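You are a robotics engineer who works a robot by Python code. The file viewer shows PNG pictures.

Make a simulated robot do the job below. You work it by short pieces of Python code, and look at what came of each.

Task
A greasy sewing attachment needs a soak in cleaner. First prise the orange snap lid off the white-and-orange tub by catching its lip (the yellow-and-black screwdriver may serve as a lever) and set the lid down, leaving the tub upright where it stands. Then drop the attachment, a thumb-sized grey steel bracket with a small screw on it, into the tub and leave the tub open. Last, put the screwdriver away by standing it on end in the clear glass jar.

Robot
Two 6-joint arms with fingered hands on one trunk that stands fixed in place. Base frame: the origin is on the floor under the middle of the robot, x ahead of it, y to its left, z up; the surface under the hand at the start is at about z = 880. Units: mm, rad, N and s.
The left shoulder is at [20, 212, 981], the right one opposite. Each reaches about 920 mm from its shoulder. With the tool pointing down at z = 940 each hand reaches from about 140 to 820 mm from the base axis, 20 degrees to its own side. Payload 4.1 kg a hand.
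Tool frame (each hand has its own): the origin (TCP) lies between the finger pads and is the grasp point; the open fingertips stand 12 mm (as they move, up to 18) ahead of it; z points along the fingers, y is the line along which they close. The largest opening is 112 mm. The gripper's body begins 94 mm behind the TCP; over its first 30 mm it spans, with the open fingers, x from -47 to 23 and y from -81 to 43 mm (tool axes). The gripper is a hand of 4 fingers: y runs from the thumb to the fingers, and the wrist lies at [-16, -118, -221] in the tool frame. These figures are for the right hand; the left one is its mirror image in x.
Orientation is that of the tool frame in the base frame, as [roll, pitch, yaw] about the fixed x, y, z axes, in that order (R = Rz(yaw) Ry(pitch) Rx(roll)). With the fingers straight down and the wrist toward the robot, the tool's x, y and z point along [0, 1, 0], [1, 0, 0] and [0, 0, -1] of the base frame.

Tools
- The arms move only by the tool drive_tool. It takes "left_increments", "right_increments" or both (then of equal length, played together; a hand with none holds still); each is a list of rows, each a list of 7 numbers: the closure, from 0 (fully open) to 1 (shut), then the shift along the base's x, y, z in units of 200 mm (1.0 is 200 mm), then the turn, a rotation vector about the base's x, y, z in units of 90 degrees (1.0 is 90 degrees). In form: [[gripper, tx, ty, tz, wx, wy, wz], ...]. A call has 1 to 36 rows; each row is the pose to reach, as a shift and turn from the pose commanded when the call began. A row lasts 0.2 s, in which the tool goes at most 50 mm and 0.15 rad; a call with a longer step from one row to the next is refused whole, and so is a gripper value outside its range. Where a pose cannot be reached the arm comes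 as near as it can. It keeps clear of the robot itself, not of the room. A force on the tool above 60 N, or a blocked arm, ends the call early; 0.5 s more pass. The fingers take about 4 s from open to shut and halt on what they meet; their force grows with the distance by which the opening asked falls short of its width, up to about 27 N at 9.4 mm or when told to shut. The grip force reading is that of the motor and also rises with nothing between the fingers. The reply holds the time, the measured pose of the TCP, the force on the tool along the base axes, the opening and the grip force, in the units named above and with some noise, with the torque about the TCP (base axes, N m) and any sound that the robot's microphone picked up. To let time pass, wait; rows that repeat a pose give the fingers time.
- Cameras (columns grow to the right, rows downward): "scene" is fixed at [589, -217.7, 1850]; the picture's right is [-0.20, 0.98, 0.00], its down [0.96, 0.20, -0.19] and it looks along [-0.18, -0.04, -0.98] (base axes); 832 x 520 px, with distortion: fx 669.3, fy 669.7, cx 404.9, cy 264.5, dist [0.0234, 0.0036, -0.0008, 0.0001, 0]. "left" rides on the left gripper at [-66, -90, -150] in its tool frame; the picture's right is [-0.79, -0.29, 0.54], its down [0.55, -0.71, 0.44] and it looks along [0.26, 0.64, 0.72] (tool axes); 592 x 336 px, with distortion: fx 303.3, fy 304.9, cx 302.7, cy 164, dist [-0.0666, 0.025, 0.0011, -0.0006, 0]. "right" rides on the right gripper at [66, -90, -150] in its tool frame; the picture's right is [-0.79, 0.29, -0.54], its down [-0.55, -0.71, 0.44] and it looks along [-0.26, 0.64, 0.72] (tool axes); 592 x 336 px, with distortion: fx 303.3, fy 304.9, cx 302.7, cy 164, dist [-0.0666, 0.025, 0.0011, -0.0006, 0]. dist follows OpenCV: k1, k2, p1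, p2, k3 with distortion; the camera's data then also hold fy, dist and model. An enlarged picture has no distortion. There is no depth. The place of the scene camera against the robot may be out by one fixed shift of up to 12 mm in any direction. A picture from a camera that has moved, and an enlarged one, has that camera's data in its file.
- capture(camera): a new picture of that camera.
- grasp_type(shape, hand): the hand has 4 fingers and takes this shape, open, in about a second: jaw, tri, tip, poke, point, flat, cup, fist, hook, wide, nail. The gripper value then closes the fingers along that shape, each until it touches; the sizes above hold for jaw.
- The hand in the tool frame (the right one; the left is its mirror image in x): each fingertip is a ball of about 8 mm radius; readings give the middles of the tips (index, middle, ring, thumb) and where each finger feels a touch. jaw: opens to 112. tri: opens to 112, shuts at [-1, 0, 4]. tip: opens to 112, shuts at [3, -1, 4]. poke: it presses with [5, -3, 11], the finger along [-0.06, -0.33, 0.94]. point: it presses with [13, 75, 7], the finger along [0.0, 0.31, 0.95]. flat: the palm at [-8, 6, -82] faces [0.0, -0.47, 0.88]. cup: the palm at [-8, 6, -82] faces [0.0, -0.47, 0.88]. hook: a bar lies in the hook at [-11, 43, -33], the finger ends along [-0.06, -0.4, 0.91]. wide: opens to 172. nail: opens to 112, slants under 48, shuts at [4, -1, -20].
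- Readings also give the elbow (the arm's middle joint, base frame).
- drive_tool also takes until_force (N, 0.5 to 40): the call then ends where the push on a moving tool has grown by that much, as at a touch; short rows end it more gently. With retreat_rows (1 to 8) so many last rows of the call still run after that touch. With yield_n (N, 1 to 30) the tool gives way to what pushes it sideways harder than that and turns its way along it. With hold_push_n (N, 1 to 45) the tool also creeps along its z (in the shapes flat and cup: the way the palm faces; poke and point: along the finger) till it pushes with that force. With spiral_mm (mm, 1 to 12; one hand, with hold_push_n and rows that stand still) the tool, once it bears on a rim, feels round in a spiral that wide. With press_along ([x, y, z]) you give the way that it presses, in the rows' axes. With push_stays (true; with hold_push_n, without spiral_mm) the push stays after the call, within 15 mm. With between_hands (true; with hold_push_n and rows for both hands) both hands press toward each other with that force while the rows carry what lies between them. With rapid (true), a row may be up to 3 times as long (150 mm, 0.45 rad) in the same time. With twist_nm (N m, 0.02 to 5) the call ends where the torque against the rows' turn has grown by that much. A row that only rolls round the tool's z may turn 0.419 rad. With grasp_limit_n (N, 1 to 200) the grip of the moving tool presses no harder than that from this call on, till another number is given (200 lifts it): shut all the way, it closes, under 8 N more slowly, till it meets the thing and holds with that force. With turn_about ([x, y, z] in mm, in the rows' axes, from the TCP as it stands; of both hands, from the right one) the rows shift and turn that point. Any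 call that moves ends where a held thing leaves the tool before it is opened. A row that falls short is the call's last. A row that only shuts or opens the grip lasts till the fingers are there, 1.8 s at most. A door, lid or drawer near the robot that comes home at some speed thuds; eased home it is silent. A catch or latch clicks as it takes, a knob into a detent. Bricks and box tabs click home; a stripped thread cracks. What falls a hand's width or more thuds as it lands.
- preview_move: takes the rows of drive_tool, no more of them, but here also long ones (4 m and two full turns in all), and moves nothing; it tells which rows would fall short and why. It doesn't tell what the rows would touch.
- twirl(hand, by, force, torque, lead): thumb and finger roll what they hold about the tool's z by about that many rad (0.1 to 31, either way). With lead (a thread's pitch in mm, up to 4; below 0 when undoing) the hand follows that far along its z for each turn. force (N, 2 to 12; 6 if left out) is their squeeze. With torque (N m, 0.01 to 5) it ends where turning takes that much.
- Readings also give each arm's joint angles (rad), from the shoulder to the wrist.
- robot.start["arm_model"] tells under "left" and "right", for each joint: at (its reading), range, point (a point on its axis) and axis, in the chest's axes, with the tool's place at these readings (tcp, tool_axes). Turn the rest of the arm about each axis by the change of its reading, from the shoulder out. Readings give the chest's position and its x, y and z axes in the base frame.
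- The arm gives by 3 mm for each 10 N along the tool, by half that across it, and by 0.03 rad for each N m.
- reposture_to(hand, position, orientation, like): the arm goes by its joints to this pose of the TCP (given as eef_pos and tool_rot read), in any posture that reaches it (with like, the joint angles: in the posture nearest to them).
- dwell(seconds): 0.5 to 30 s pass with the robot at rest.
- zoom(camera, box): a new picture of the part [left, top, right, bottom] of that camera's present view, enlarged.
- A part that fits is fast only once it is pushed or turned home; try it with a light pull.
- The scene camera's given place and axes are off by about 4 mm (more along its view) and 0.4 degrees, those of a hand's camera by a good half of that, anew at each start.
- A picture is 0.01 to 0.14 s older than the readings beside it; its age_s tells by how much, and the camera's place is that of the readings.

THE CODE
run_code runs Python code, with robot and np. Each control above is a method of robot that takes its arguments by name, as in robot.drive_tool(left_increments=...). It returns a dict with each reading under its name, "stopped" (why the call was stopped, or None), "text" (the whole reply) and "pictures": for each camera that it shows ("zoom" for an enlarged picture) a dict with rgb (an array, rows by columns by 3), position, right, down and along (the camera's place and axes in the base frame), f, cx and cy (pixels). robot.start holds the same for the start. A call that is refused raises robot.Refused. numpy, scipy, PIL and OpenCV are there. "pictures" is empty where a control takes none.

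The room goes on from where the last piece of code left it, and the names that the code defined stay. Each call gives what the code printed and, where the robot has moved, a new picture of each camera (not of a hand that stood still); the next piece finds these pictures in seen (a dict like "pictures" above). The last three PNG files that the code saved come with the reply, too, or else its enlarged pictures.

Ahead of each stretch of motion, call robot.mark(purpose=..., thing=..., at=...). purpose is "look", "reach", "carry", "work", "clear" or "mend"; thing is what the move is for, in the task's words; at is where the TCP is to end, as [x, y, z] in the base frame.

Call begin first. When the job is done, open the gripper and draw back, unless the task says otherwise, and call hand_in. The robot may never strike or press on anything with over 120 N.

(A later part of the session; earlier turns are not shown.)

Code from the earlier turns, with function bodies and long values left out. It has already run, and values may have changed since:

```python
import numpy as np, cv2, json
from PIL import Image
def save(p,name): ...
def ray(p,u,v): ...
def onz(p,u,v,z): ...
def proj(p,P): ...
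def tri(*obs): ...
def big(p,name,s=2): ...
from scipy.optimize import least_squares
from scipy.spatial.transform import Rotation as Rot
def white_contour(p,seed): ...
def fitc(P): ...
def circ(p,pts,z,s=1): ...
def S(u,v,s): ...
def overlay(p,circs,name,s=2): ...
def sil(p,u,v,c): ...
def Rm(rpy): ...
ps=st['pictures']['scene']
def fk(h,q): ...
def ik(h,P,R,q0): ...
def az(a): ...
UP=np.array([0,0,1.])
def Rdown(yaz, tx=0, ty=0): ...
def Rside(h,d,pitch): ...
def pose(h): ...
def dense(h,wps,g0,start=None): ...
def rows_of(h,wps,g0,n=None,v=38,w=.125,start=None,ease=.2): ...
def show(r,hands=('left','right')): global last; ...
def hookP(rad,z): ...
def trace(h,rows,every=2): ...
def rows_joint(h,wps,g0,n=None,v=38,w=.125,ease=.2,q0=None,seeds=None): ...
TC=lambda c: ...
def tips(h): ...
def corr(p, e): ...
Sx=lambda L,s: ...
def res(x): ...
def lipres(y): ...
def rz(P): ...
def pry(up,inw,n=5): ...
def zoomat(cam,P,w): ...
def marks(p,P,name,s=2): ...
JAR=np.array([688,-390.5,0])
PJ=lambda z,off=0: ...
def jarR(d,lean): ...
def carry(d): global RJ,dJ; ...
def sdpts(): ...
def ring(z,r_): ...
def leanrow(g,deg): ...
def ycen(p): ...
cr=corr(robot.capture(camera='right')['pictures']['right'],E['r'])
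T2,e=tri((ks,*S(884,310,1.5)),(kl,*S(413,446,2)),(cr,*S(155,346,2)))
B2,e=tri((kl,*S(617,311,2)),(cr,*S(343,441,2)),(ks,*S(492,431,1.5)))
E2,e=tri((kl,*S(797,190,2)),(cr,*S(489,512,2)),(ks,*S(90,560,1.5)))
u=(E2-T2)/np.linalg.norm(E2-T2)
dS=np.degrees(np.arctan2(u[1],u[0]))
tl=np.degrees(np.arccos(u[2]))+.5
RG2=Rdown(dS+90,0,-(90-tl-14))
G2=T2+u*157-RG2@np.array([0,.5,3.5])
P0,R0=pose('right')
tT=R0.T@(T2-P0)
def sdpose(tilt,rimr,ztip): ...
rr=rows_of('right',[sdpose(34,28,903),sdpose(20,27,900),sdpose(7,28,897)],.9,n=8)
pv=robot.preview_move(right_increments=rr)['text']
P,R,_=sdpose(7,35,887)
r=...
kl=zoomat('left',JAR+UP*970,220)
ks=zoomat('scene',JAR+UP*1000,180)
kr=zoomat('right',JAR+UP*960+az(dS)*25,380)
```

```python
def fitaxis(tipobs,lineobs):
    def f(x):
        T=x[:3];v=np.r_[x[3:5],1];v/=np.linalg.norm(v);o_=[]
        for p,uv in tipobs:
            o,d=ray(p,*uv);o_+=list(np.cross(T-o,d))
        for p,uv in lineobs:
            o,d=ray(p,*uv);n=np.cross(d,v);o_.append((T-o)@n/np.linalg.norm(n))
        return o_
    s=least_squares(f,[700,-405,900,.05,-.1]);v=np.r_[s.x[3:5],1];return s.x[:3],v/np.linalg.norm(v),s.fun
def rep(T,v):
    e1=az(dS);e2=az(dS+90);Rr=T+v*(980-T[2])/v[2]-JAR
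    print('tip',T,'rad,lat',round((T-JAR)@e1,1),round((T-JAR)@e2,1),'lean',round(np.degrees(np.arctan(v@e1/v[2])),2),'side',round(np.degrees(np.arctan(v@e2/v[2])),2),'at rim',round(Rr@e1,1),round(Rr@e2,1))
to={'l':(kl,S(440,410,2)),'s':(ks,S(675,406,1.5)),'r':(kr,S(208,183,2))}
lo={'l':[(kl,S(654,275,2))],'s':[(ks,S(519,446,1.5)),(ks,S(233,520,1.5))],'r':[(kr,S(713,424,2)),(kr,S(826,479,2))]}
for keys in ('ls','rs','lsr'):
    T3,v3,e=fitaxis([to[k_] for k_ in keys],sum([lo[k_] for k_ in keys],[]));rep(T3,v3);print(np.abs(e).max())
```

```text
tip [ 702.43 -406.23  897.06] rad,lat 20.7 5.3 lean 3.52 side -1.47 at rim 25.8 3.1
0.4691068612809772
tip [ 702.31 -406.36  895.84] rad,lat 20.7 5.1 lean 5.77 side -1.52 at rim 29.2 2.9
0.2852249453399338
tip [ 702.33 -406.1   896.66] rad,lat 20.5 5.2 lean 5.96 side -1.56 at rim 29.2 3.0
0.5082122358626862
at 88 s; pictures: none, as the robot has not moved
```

```python
P0,R0=pose('right');tT=R0.T@(T3-P0);bT=R0.T@(T3+v3*109-P0)
vw=UP*np.cos(np.radians(5.8))+az(dS)*np.sin(np.radians(5.8));c=np.cross(v3,vw)
RF=Rot.from_rotvec(c).as_matrix()@R0;PF=JAR+az(dS)*22.5+UP*892.5-RF@tT
r=show(robot.drive_tool(right_increments=rows_of('right',[(PF,RF,.9)],.9,n=3)+[[.9,*((PF-P0-UP*z)/200),*(c/(np.pi/2))] for z in (1.5,3,4.5,6,7.5,9)],until_force=2),('right',))
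print(sdpts())
kl=zoomat('left',JAR+UP*970,180);marks(kl,np.r_[sdpts()],'k2.png')
ks=zoomat('scene',JAR+UP*1000+az(dS)*15,140);marks(ks,np.r_[sdpts(),ring(980,39)],'k3.png',1.5)
kr=zoomat('right',JAR+UP*960+az(dS)*25,380);marks(kr,np.r_[sdpts()],'k.png')
```

```text
clock: 90.0
right_eef_pos: [703.4, -422.2, 1046.7]
right_tool_rot: [-3.081, 1.197, 2.119]
right_ft_force: [0.5, 0.3, 0.1]
right_torque: [-0.01, -0.02, 0.0]
right_width: 29.1
right_finger_force: 15.9
right_shape: jaw
right_fingertips: [[8.0, 21.8, 3.4], [-10.5, 23.6, 4.4], [-29.7, 22.0, -0.3], [-0.3, -20.1, 2.9]]
right_touch: [[6.6, 15.8, 3.8], [-11.1, 17.1, 4.2], [-29.9, 16.4, 0.2], [-0.4, -14.8, 2.1]]
right_joint angles: [0.162, 0.532, 0.0, 1.707, -2.545, 0.585, 0.997]
right_elbow: [235.8, -352.0, 1254.4]
right joints allow a turn about the tool's z of: [2.618, -0.175]
stopped in row 9 (right hand): the force on the tool changed by as much as was asked; the commanded pose now lies on the row's line, as far along as the tool got
[[ 700.21 -409.37  888.23]
 [ 704.76 -419.45  996.67]]
at 90 s; pictures: scene, right, k2.png, k3.png, k.png
```

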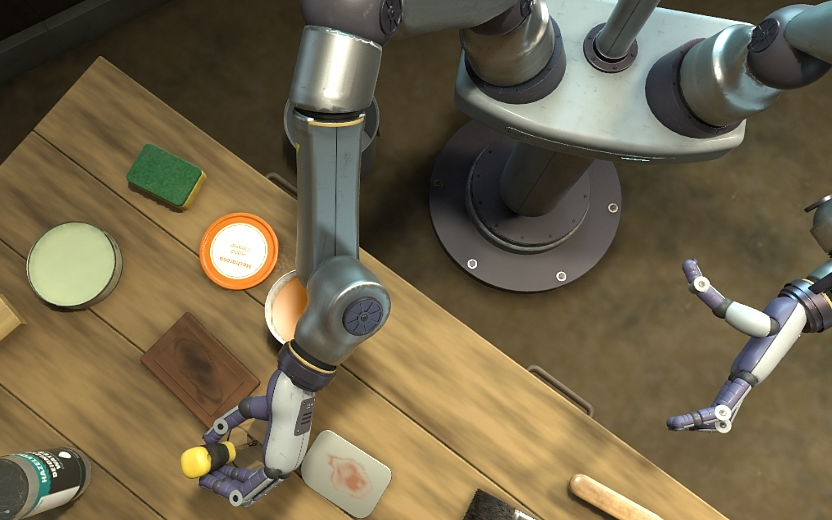

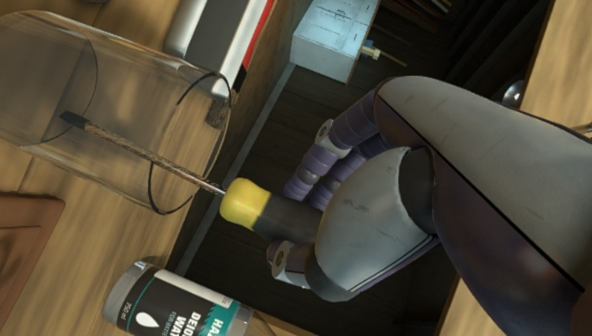

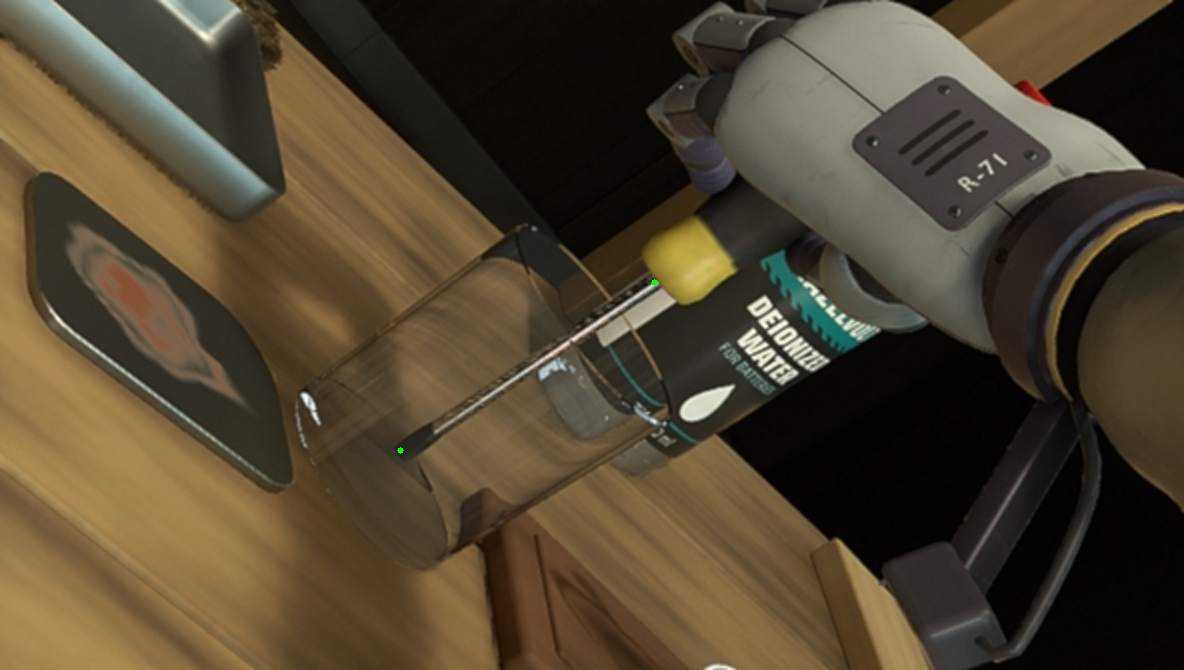

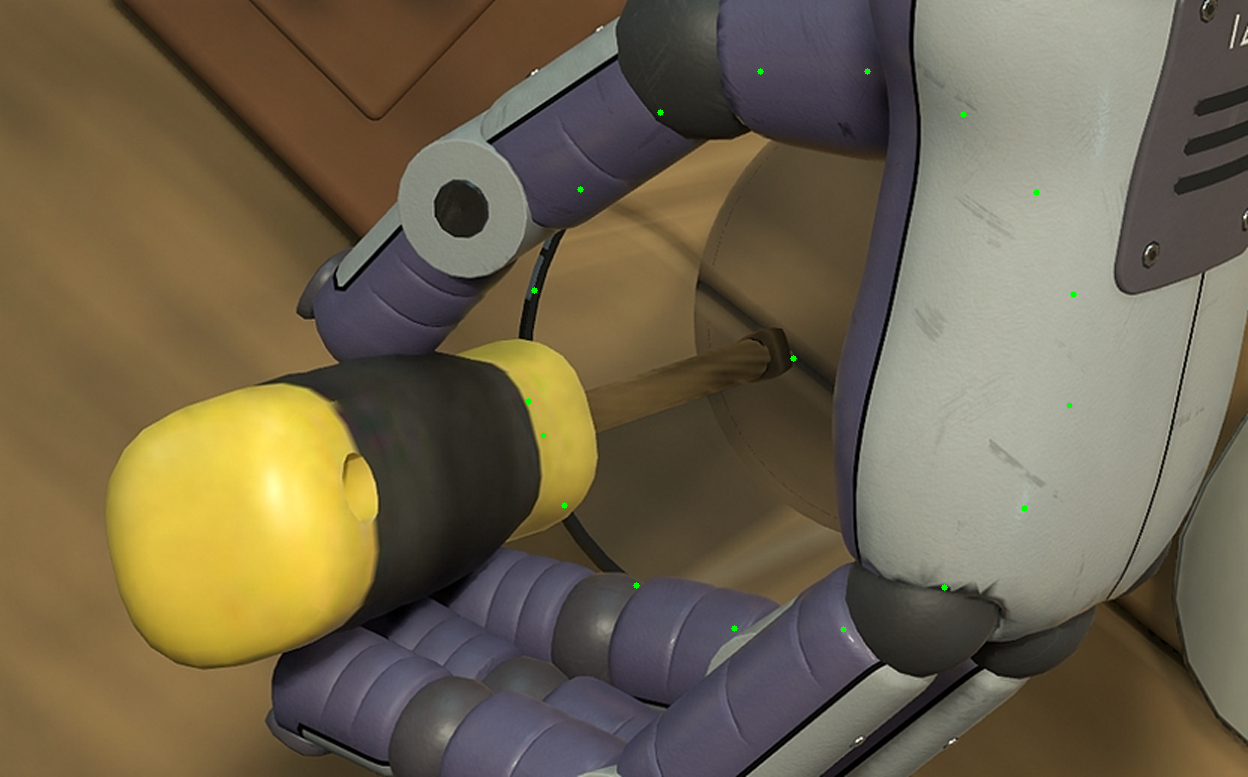

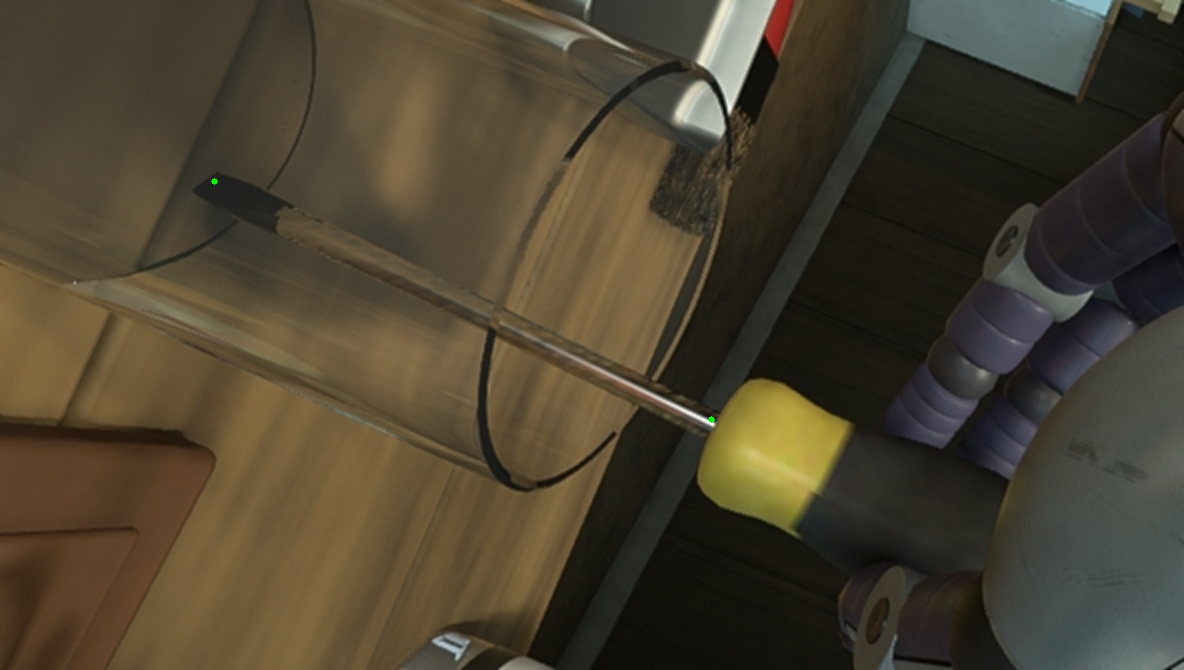

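```python
T4,v4,e=fitaxis([(kl,S(400,452,2)),(ks,S(786,350,1.5)),(kr,S(205,182,2))],[(kl,S(654,281,2)),(ks,S(593,412,1.5)),(ks,S(230,525,1.5)),(kr,S(713,424,2)),(kr,S(826,479,2))]);rep(T4,v4)
P0,R0=pose('right');Tp=T4
rr=[leanrow(.9,.7),leanrow(.9,1.4),leanrow(.8,1.4),leanrow(.76,1.4),leanrow(.73,1.4),leanrow(.7,1.4),leanrow(.66,1.4),leanrow(.6,1.4)]
robot.mark(purpose='clear',thing='yellow-and-black screwdriver',at=[600,-290,1160])
r=show(robot.drive_tool(right_increments=rr),('right',))
kl=zoomat('left',JAR+UP*970,180);marks(kl,np.r_[sdpts()],'k2.png')
ks=zoomat('scene',JAR+UP*1000+az(dS)*15,140);marks(ks,np.r_[sdpts(),ring(980,39)],'k3.png',1.5)
kr=zoomat('right',JAR+UP*960+az(dS)*25,380);marks(kr,np.r_[sdpts()],'k.png')
```

```text
tip [ 699.72 -410.33  887.19] rad,lat 23.0 0.9 lean 5.75 side -0.28 at rim 32.4 0.5
clock: 92.2
right_eef_pos: [703.9, -425.7, 1045.9]
right_tool_rot: [-3.079, 1.175, 2.118]
right_ft_force: [0.0, 0.0, -0.2]
right_mean force: [-0.02, 0.02, 0.36]
right_torque: [0.01, 0.0, 0.03]
right_width: 42.5
right_finger_force: 0.0
right_shape: jaw
right_fingertips: [[8.9, 28.9, 4.5], [-11.2, 30.6, 4.0], [-30.8, 29.9, 0.0], [0.6, -29.8, 3.1]]
right_joint angles: [0.168, 0.532, 0.0, 1.693, -2.52, 0.557, 0.981]
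right_elbow: [236.8, -351.2, 1253.6]
right joints allow a turn about the tool's z of: [2.618, -0.175]
at 92 s; pictures: scene, right, k2.png, k3.png, k.png
```

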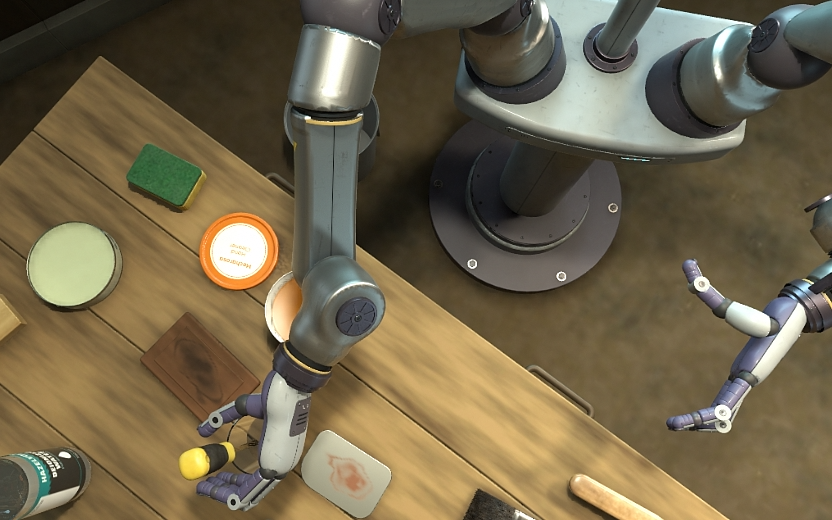

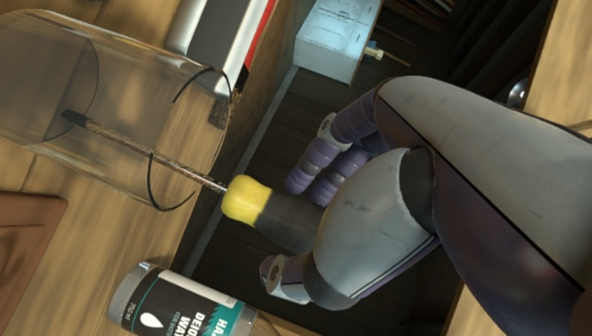

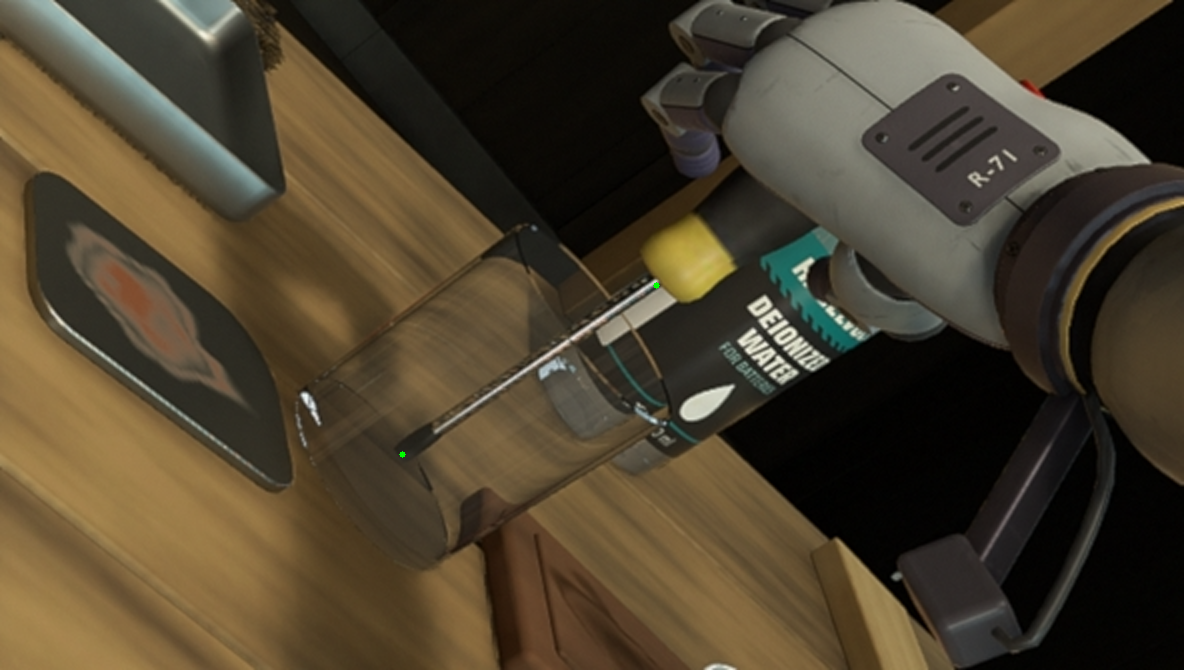

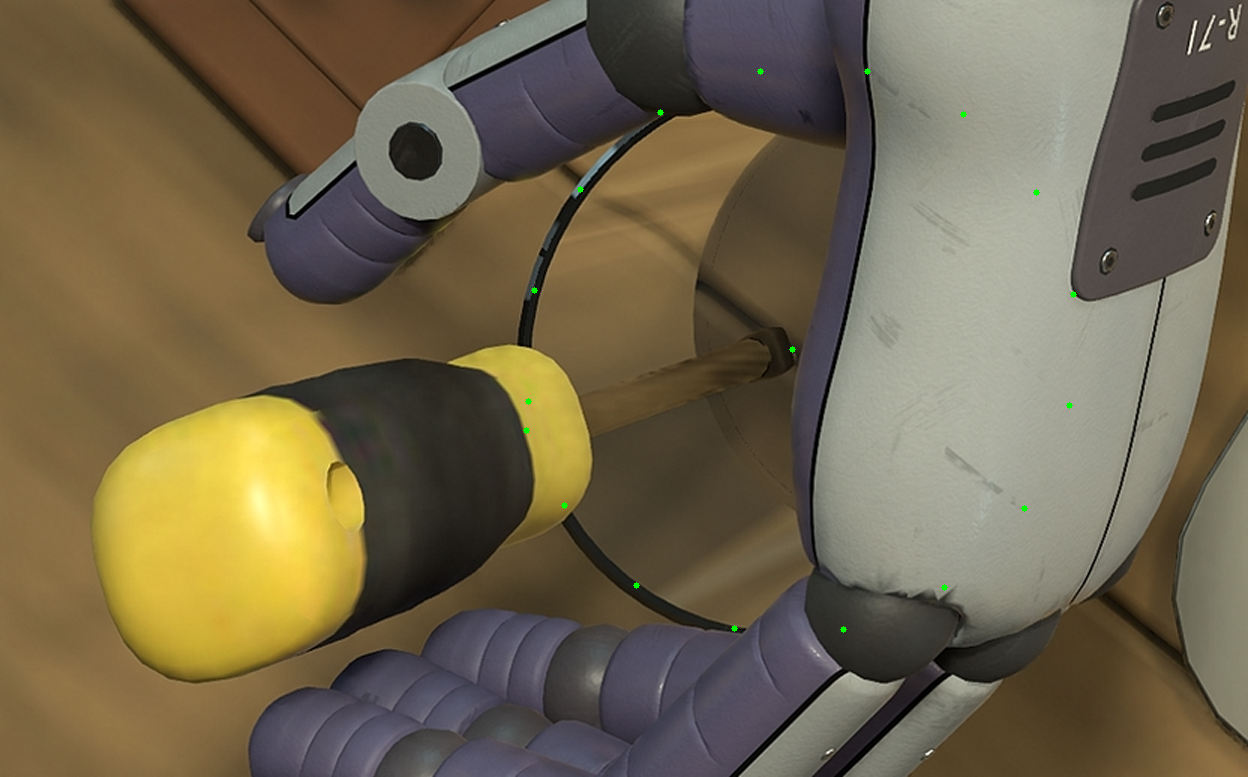

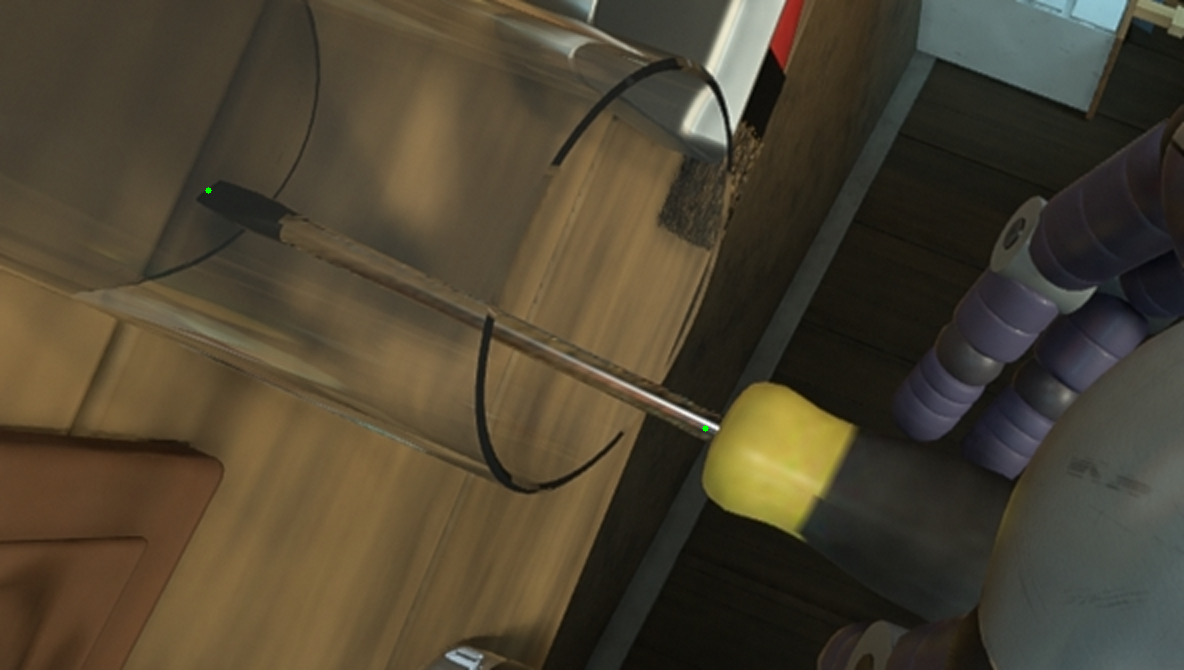

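```python
ks0=ks
P0,R0=pose('right');PE=np.array([600,-260,1150.])
robot.mark(purpose='clear',thing='yellow-and-black screwdriver',at=PE.tolist())
rr=[[.53,0,0,0,0,0,0]]+rows_of('right',[(P0-R0[:,2]*60,R0,.33),(PE,Rdown(25,0,-60),0)],.5,n=10)
pv=robot.preview_move(right_increments=rr)['text'];print(pv)
assert pv.startswith('every row')
r=show(robot.drive_tool(right_increments=rr),('right',))
ka=zoomat('scene',JAR+UP*1000+az(dS)*15,140)
r=show(robot.dwell(seconds=4),())
ks=zoomat('scene',JAR+UP*1000+az(dS)*15,140);marks(ks,ring(980,39),'k3.png',1.5)
def ycen(p):
    im=p['rgb'].astype(int);m=(im[...,0]>185)&(im[...,1]>155)&(im[...,0]-im[...,2]>105);m[:,260:]=False;return np.argwhere(m).mean(0)
print(ycen(ks0),ycen(ka),ycen(ks))
kl=zoomat('left',np.array([600,-385,960]),330);big(kl,'k2.png')
now=robot.capture(camera='scene')['pictures']['scene']
Image.fromarray(cv2.resize(cv2.addWeighted(now['rgb'],.5,ps['rgb'],.5,0),None,fx=1.5,fy=1.5)).save('cmp.png')
```

```text
every row is in reach
right fingertips at the last pose, as now bent (base frame): [[627.0, -247.0, 1139.0], [632.0, -256.0, 1157.0], [635.0, -262.0, 1176.0], [575.0, -276.0, 1148.0]]
clock: 95.0
right_eef_pos: [601.1, -259.7, 1151.3]
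right_tool_rot: [3.134, 1.045, 2.009]
right_ft_force: [-0.2, -0.7, 0.1]
right_torque: [0.03, 0.0, 0.0]
right_width: 111.8
right_finger_force: 0.0
right_shape: jaw
right_fingertips: [[11.3, 63.1, 3.6], [-10.8, 64.5, 4.1], [-33.9, 64.7, -0.3], [-0.4, -63.7, 2.1]]
right_joint angles: [-0.36, 0.3, 0.0, 1.915, -1.796, 0.871, 0.642]
right_elbow: [154.6, -280.8, 1320.1]
right joints allow a turn about the tool's z of: [1.92, -1.571]
clock: 99.0
[351.87 153.9 ] [352.59 155.4 ] [352.53 155.44]
at 99 s; pictures: scene, right, k3.png, k2.png, cmp.png
```

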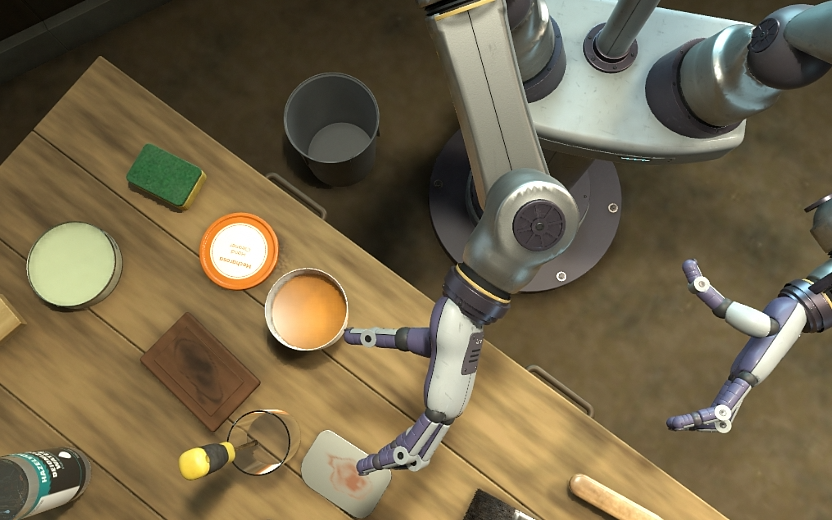

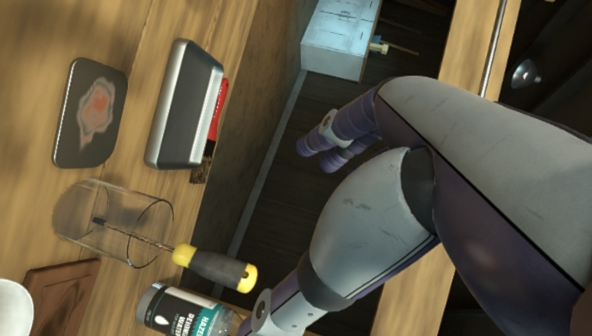

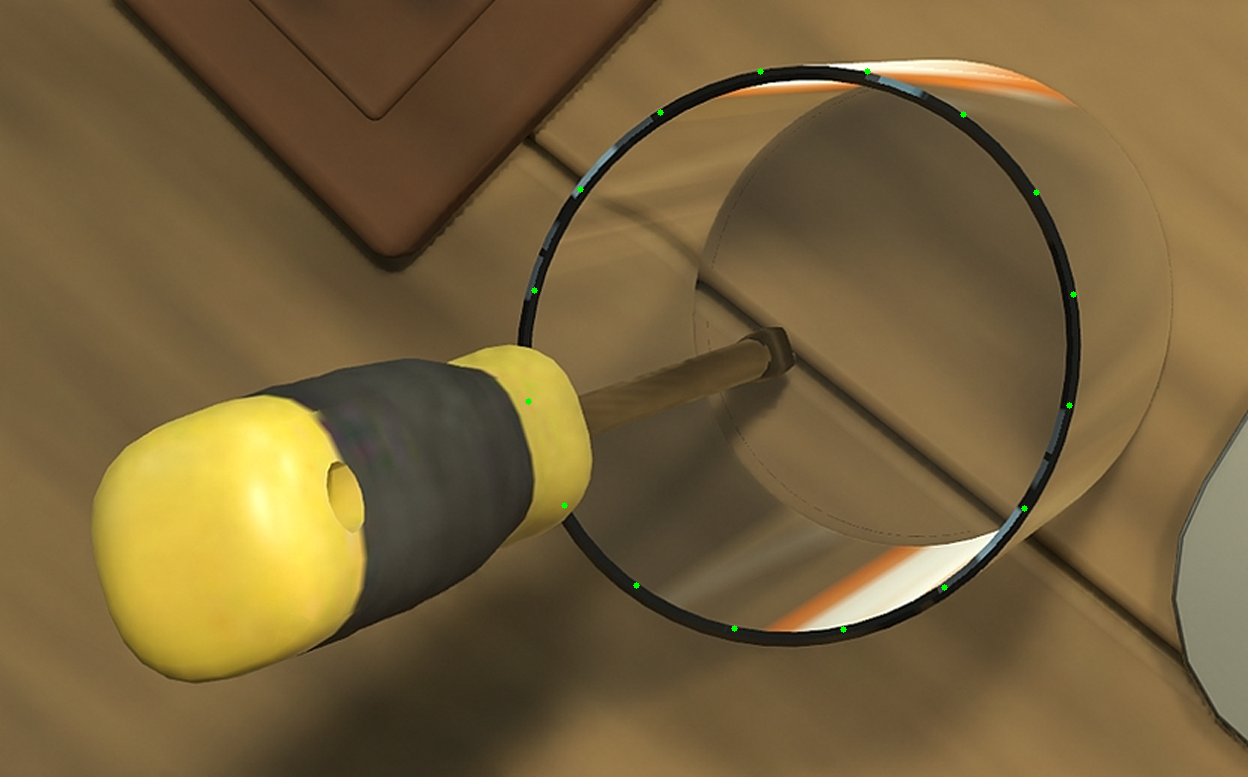

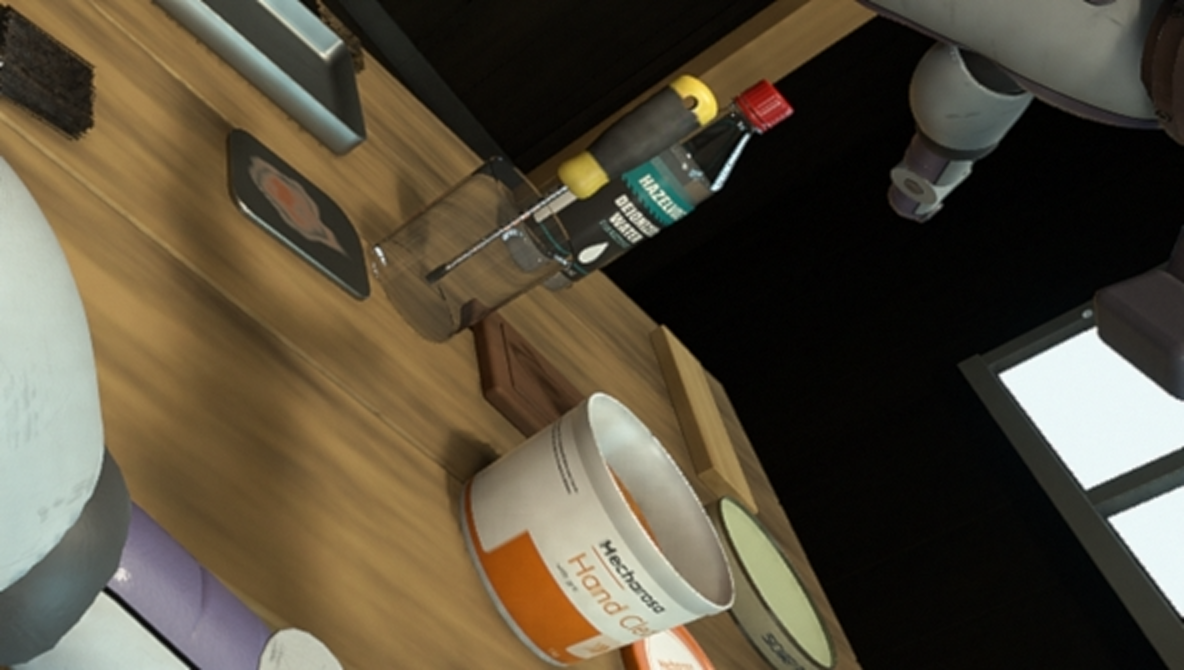

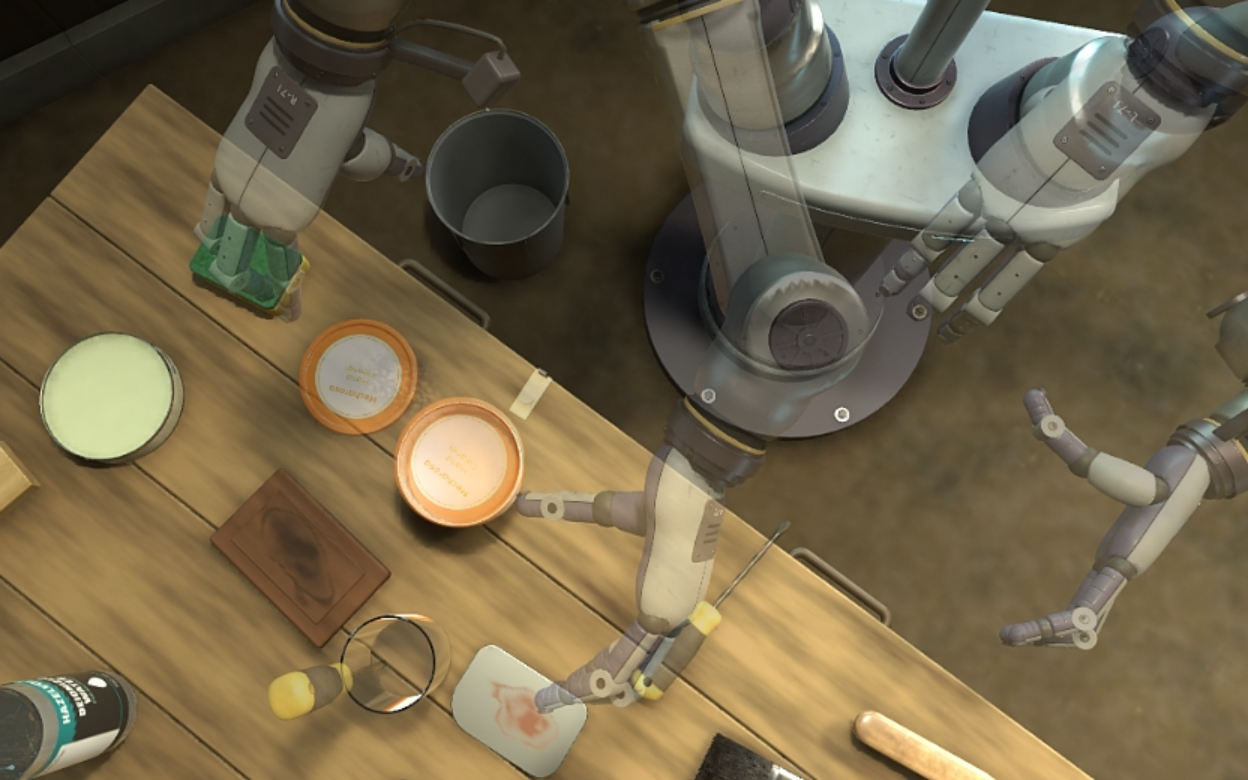

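Request:
hand_in()

```text
Handed in.
```

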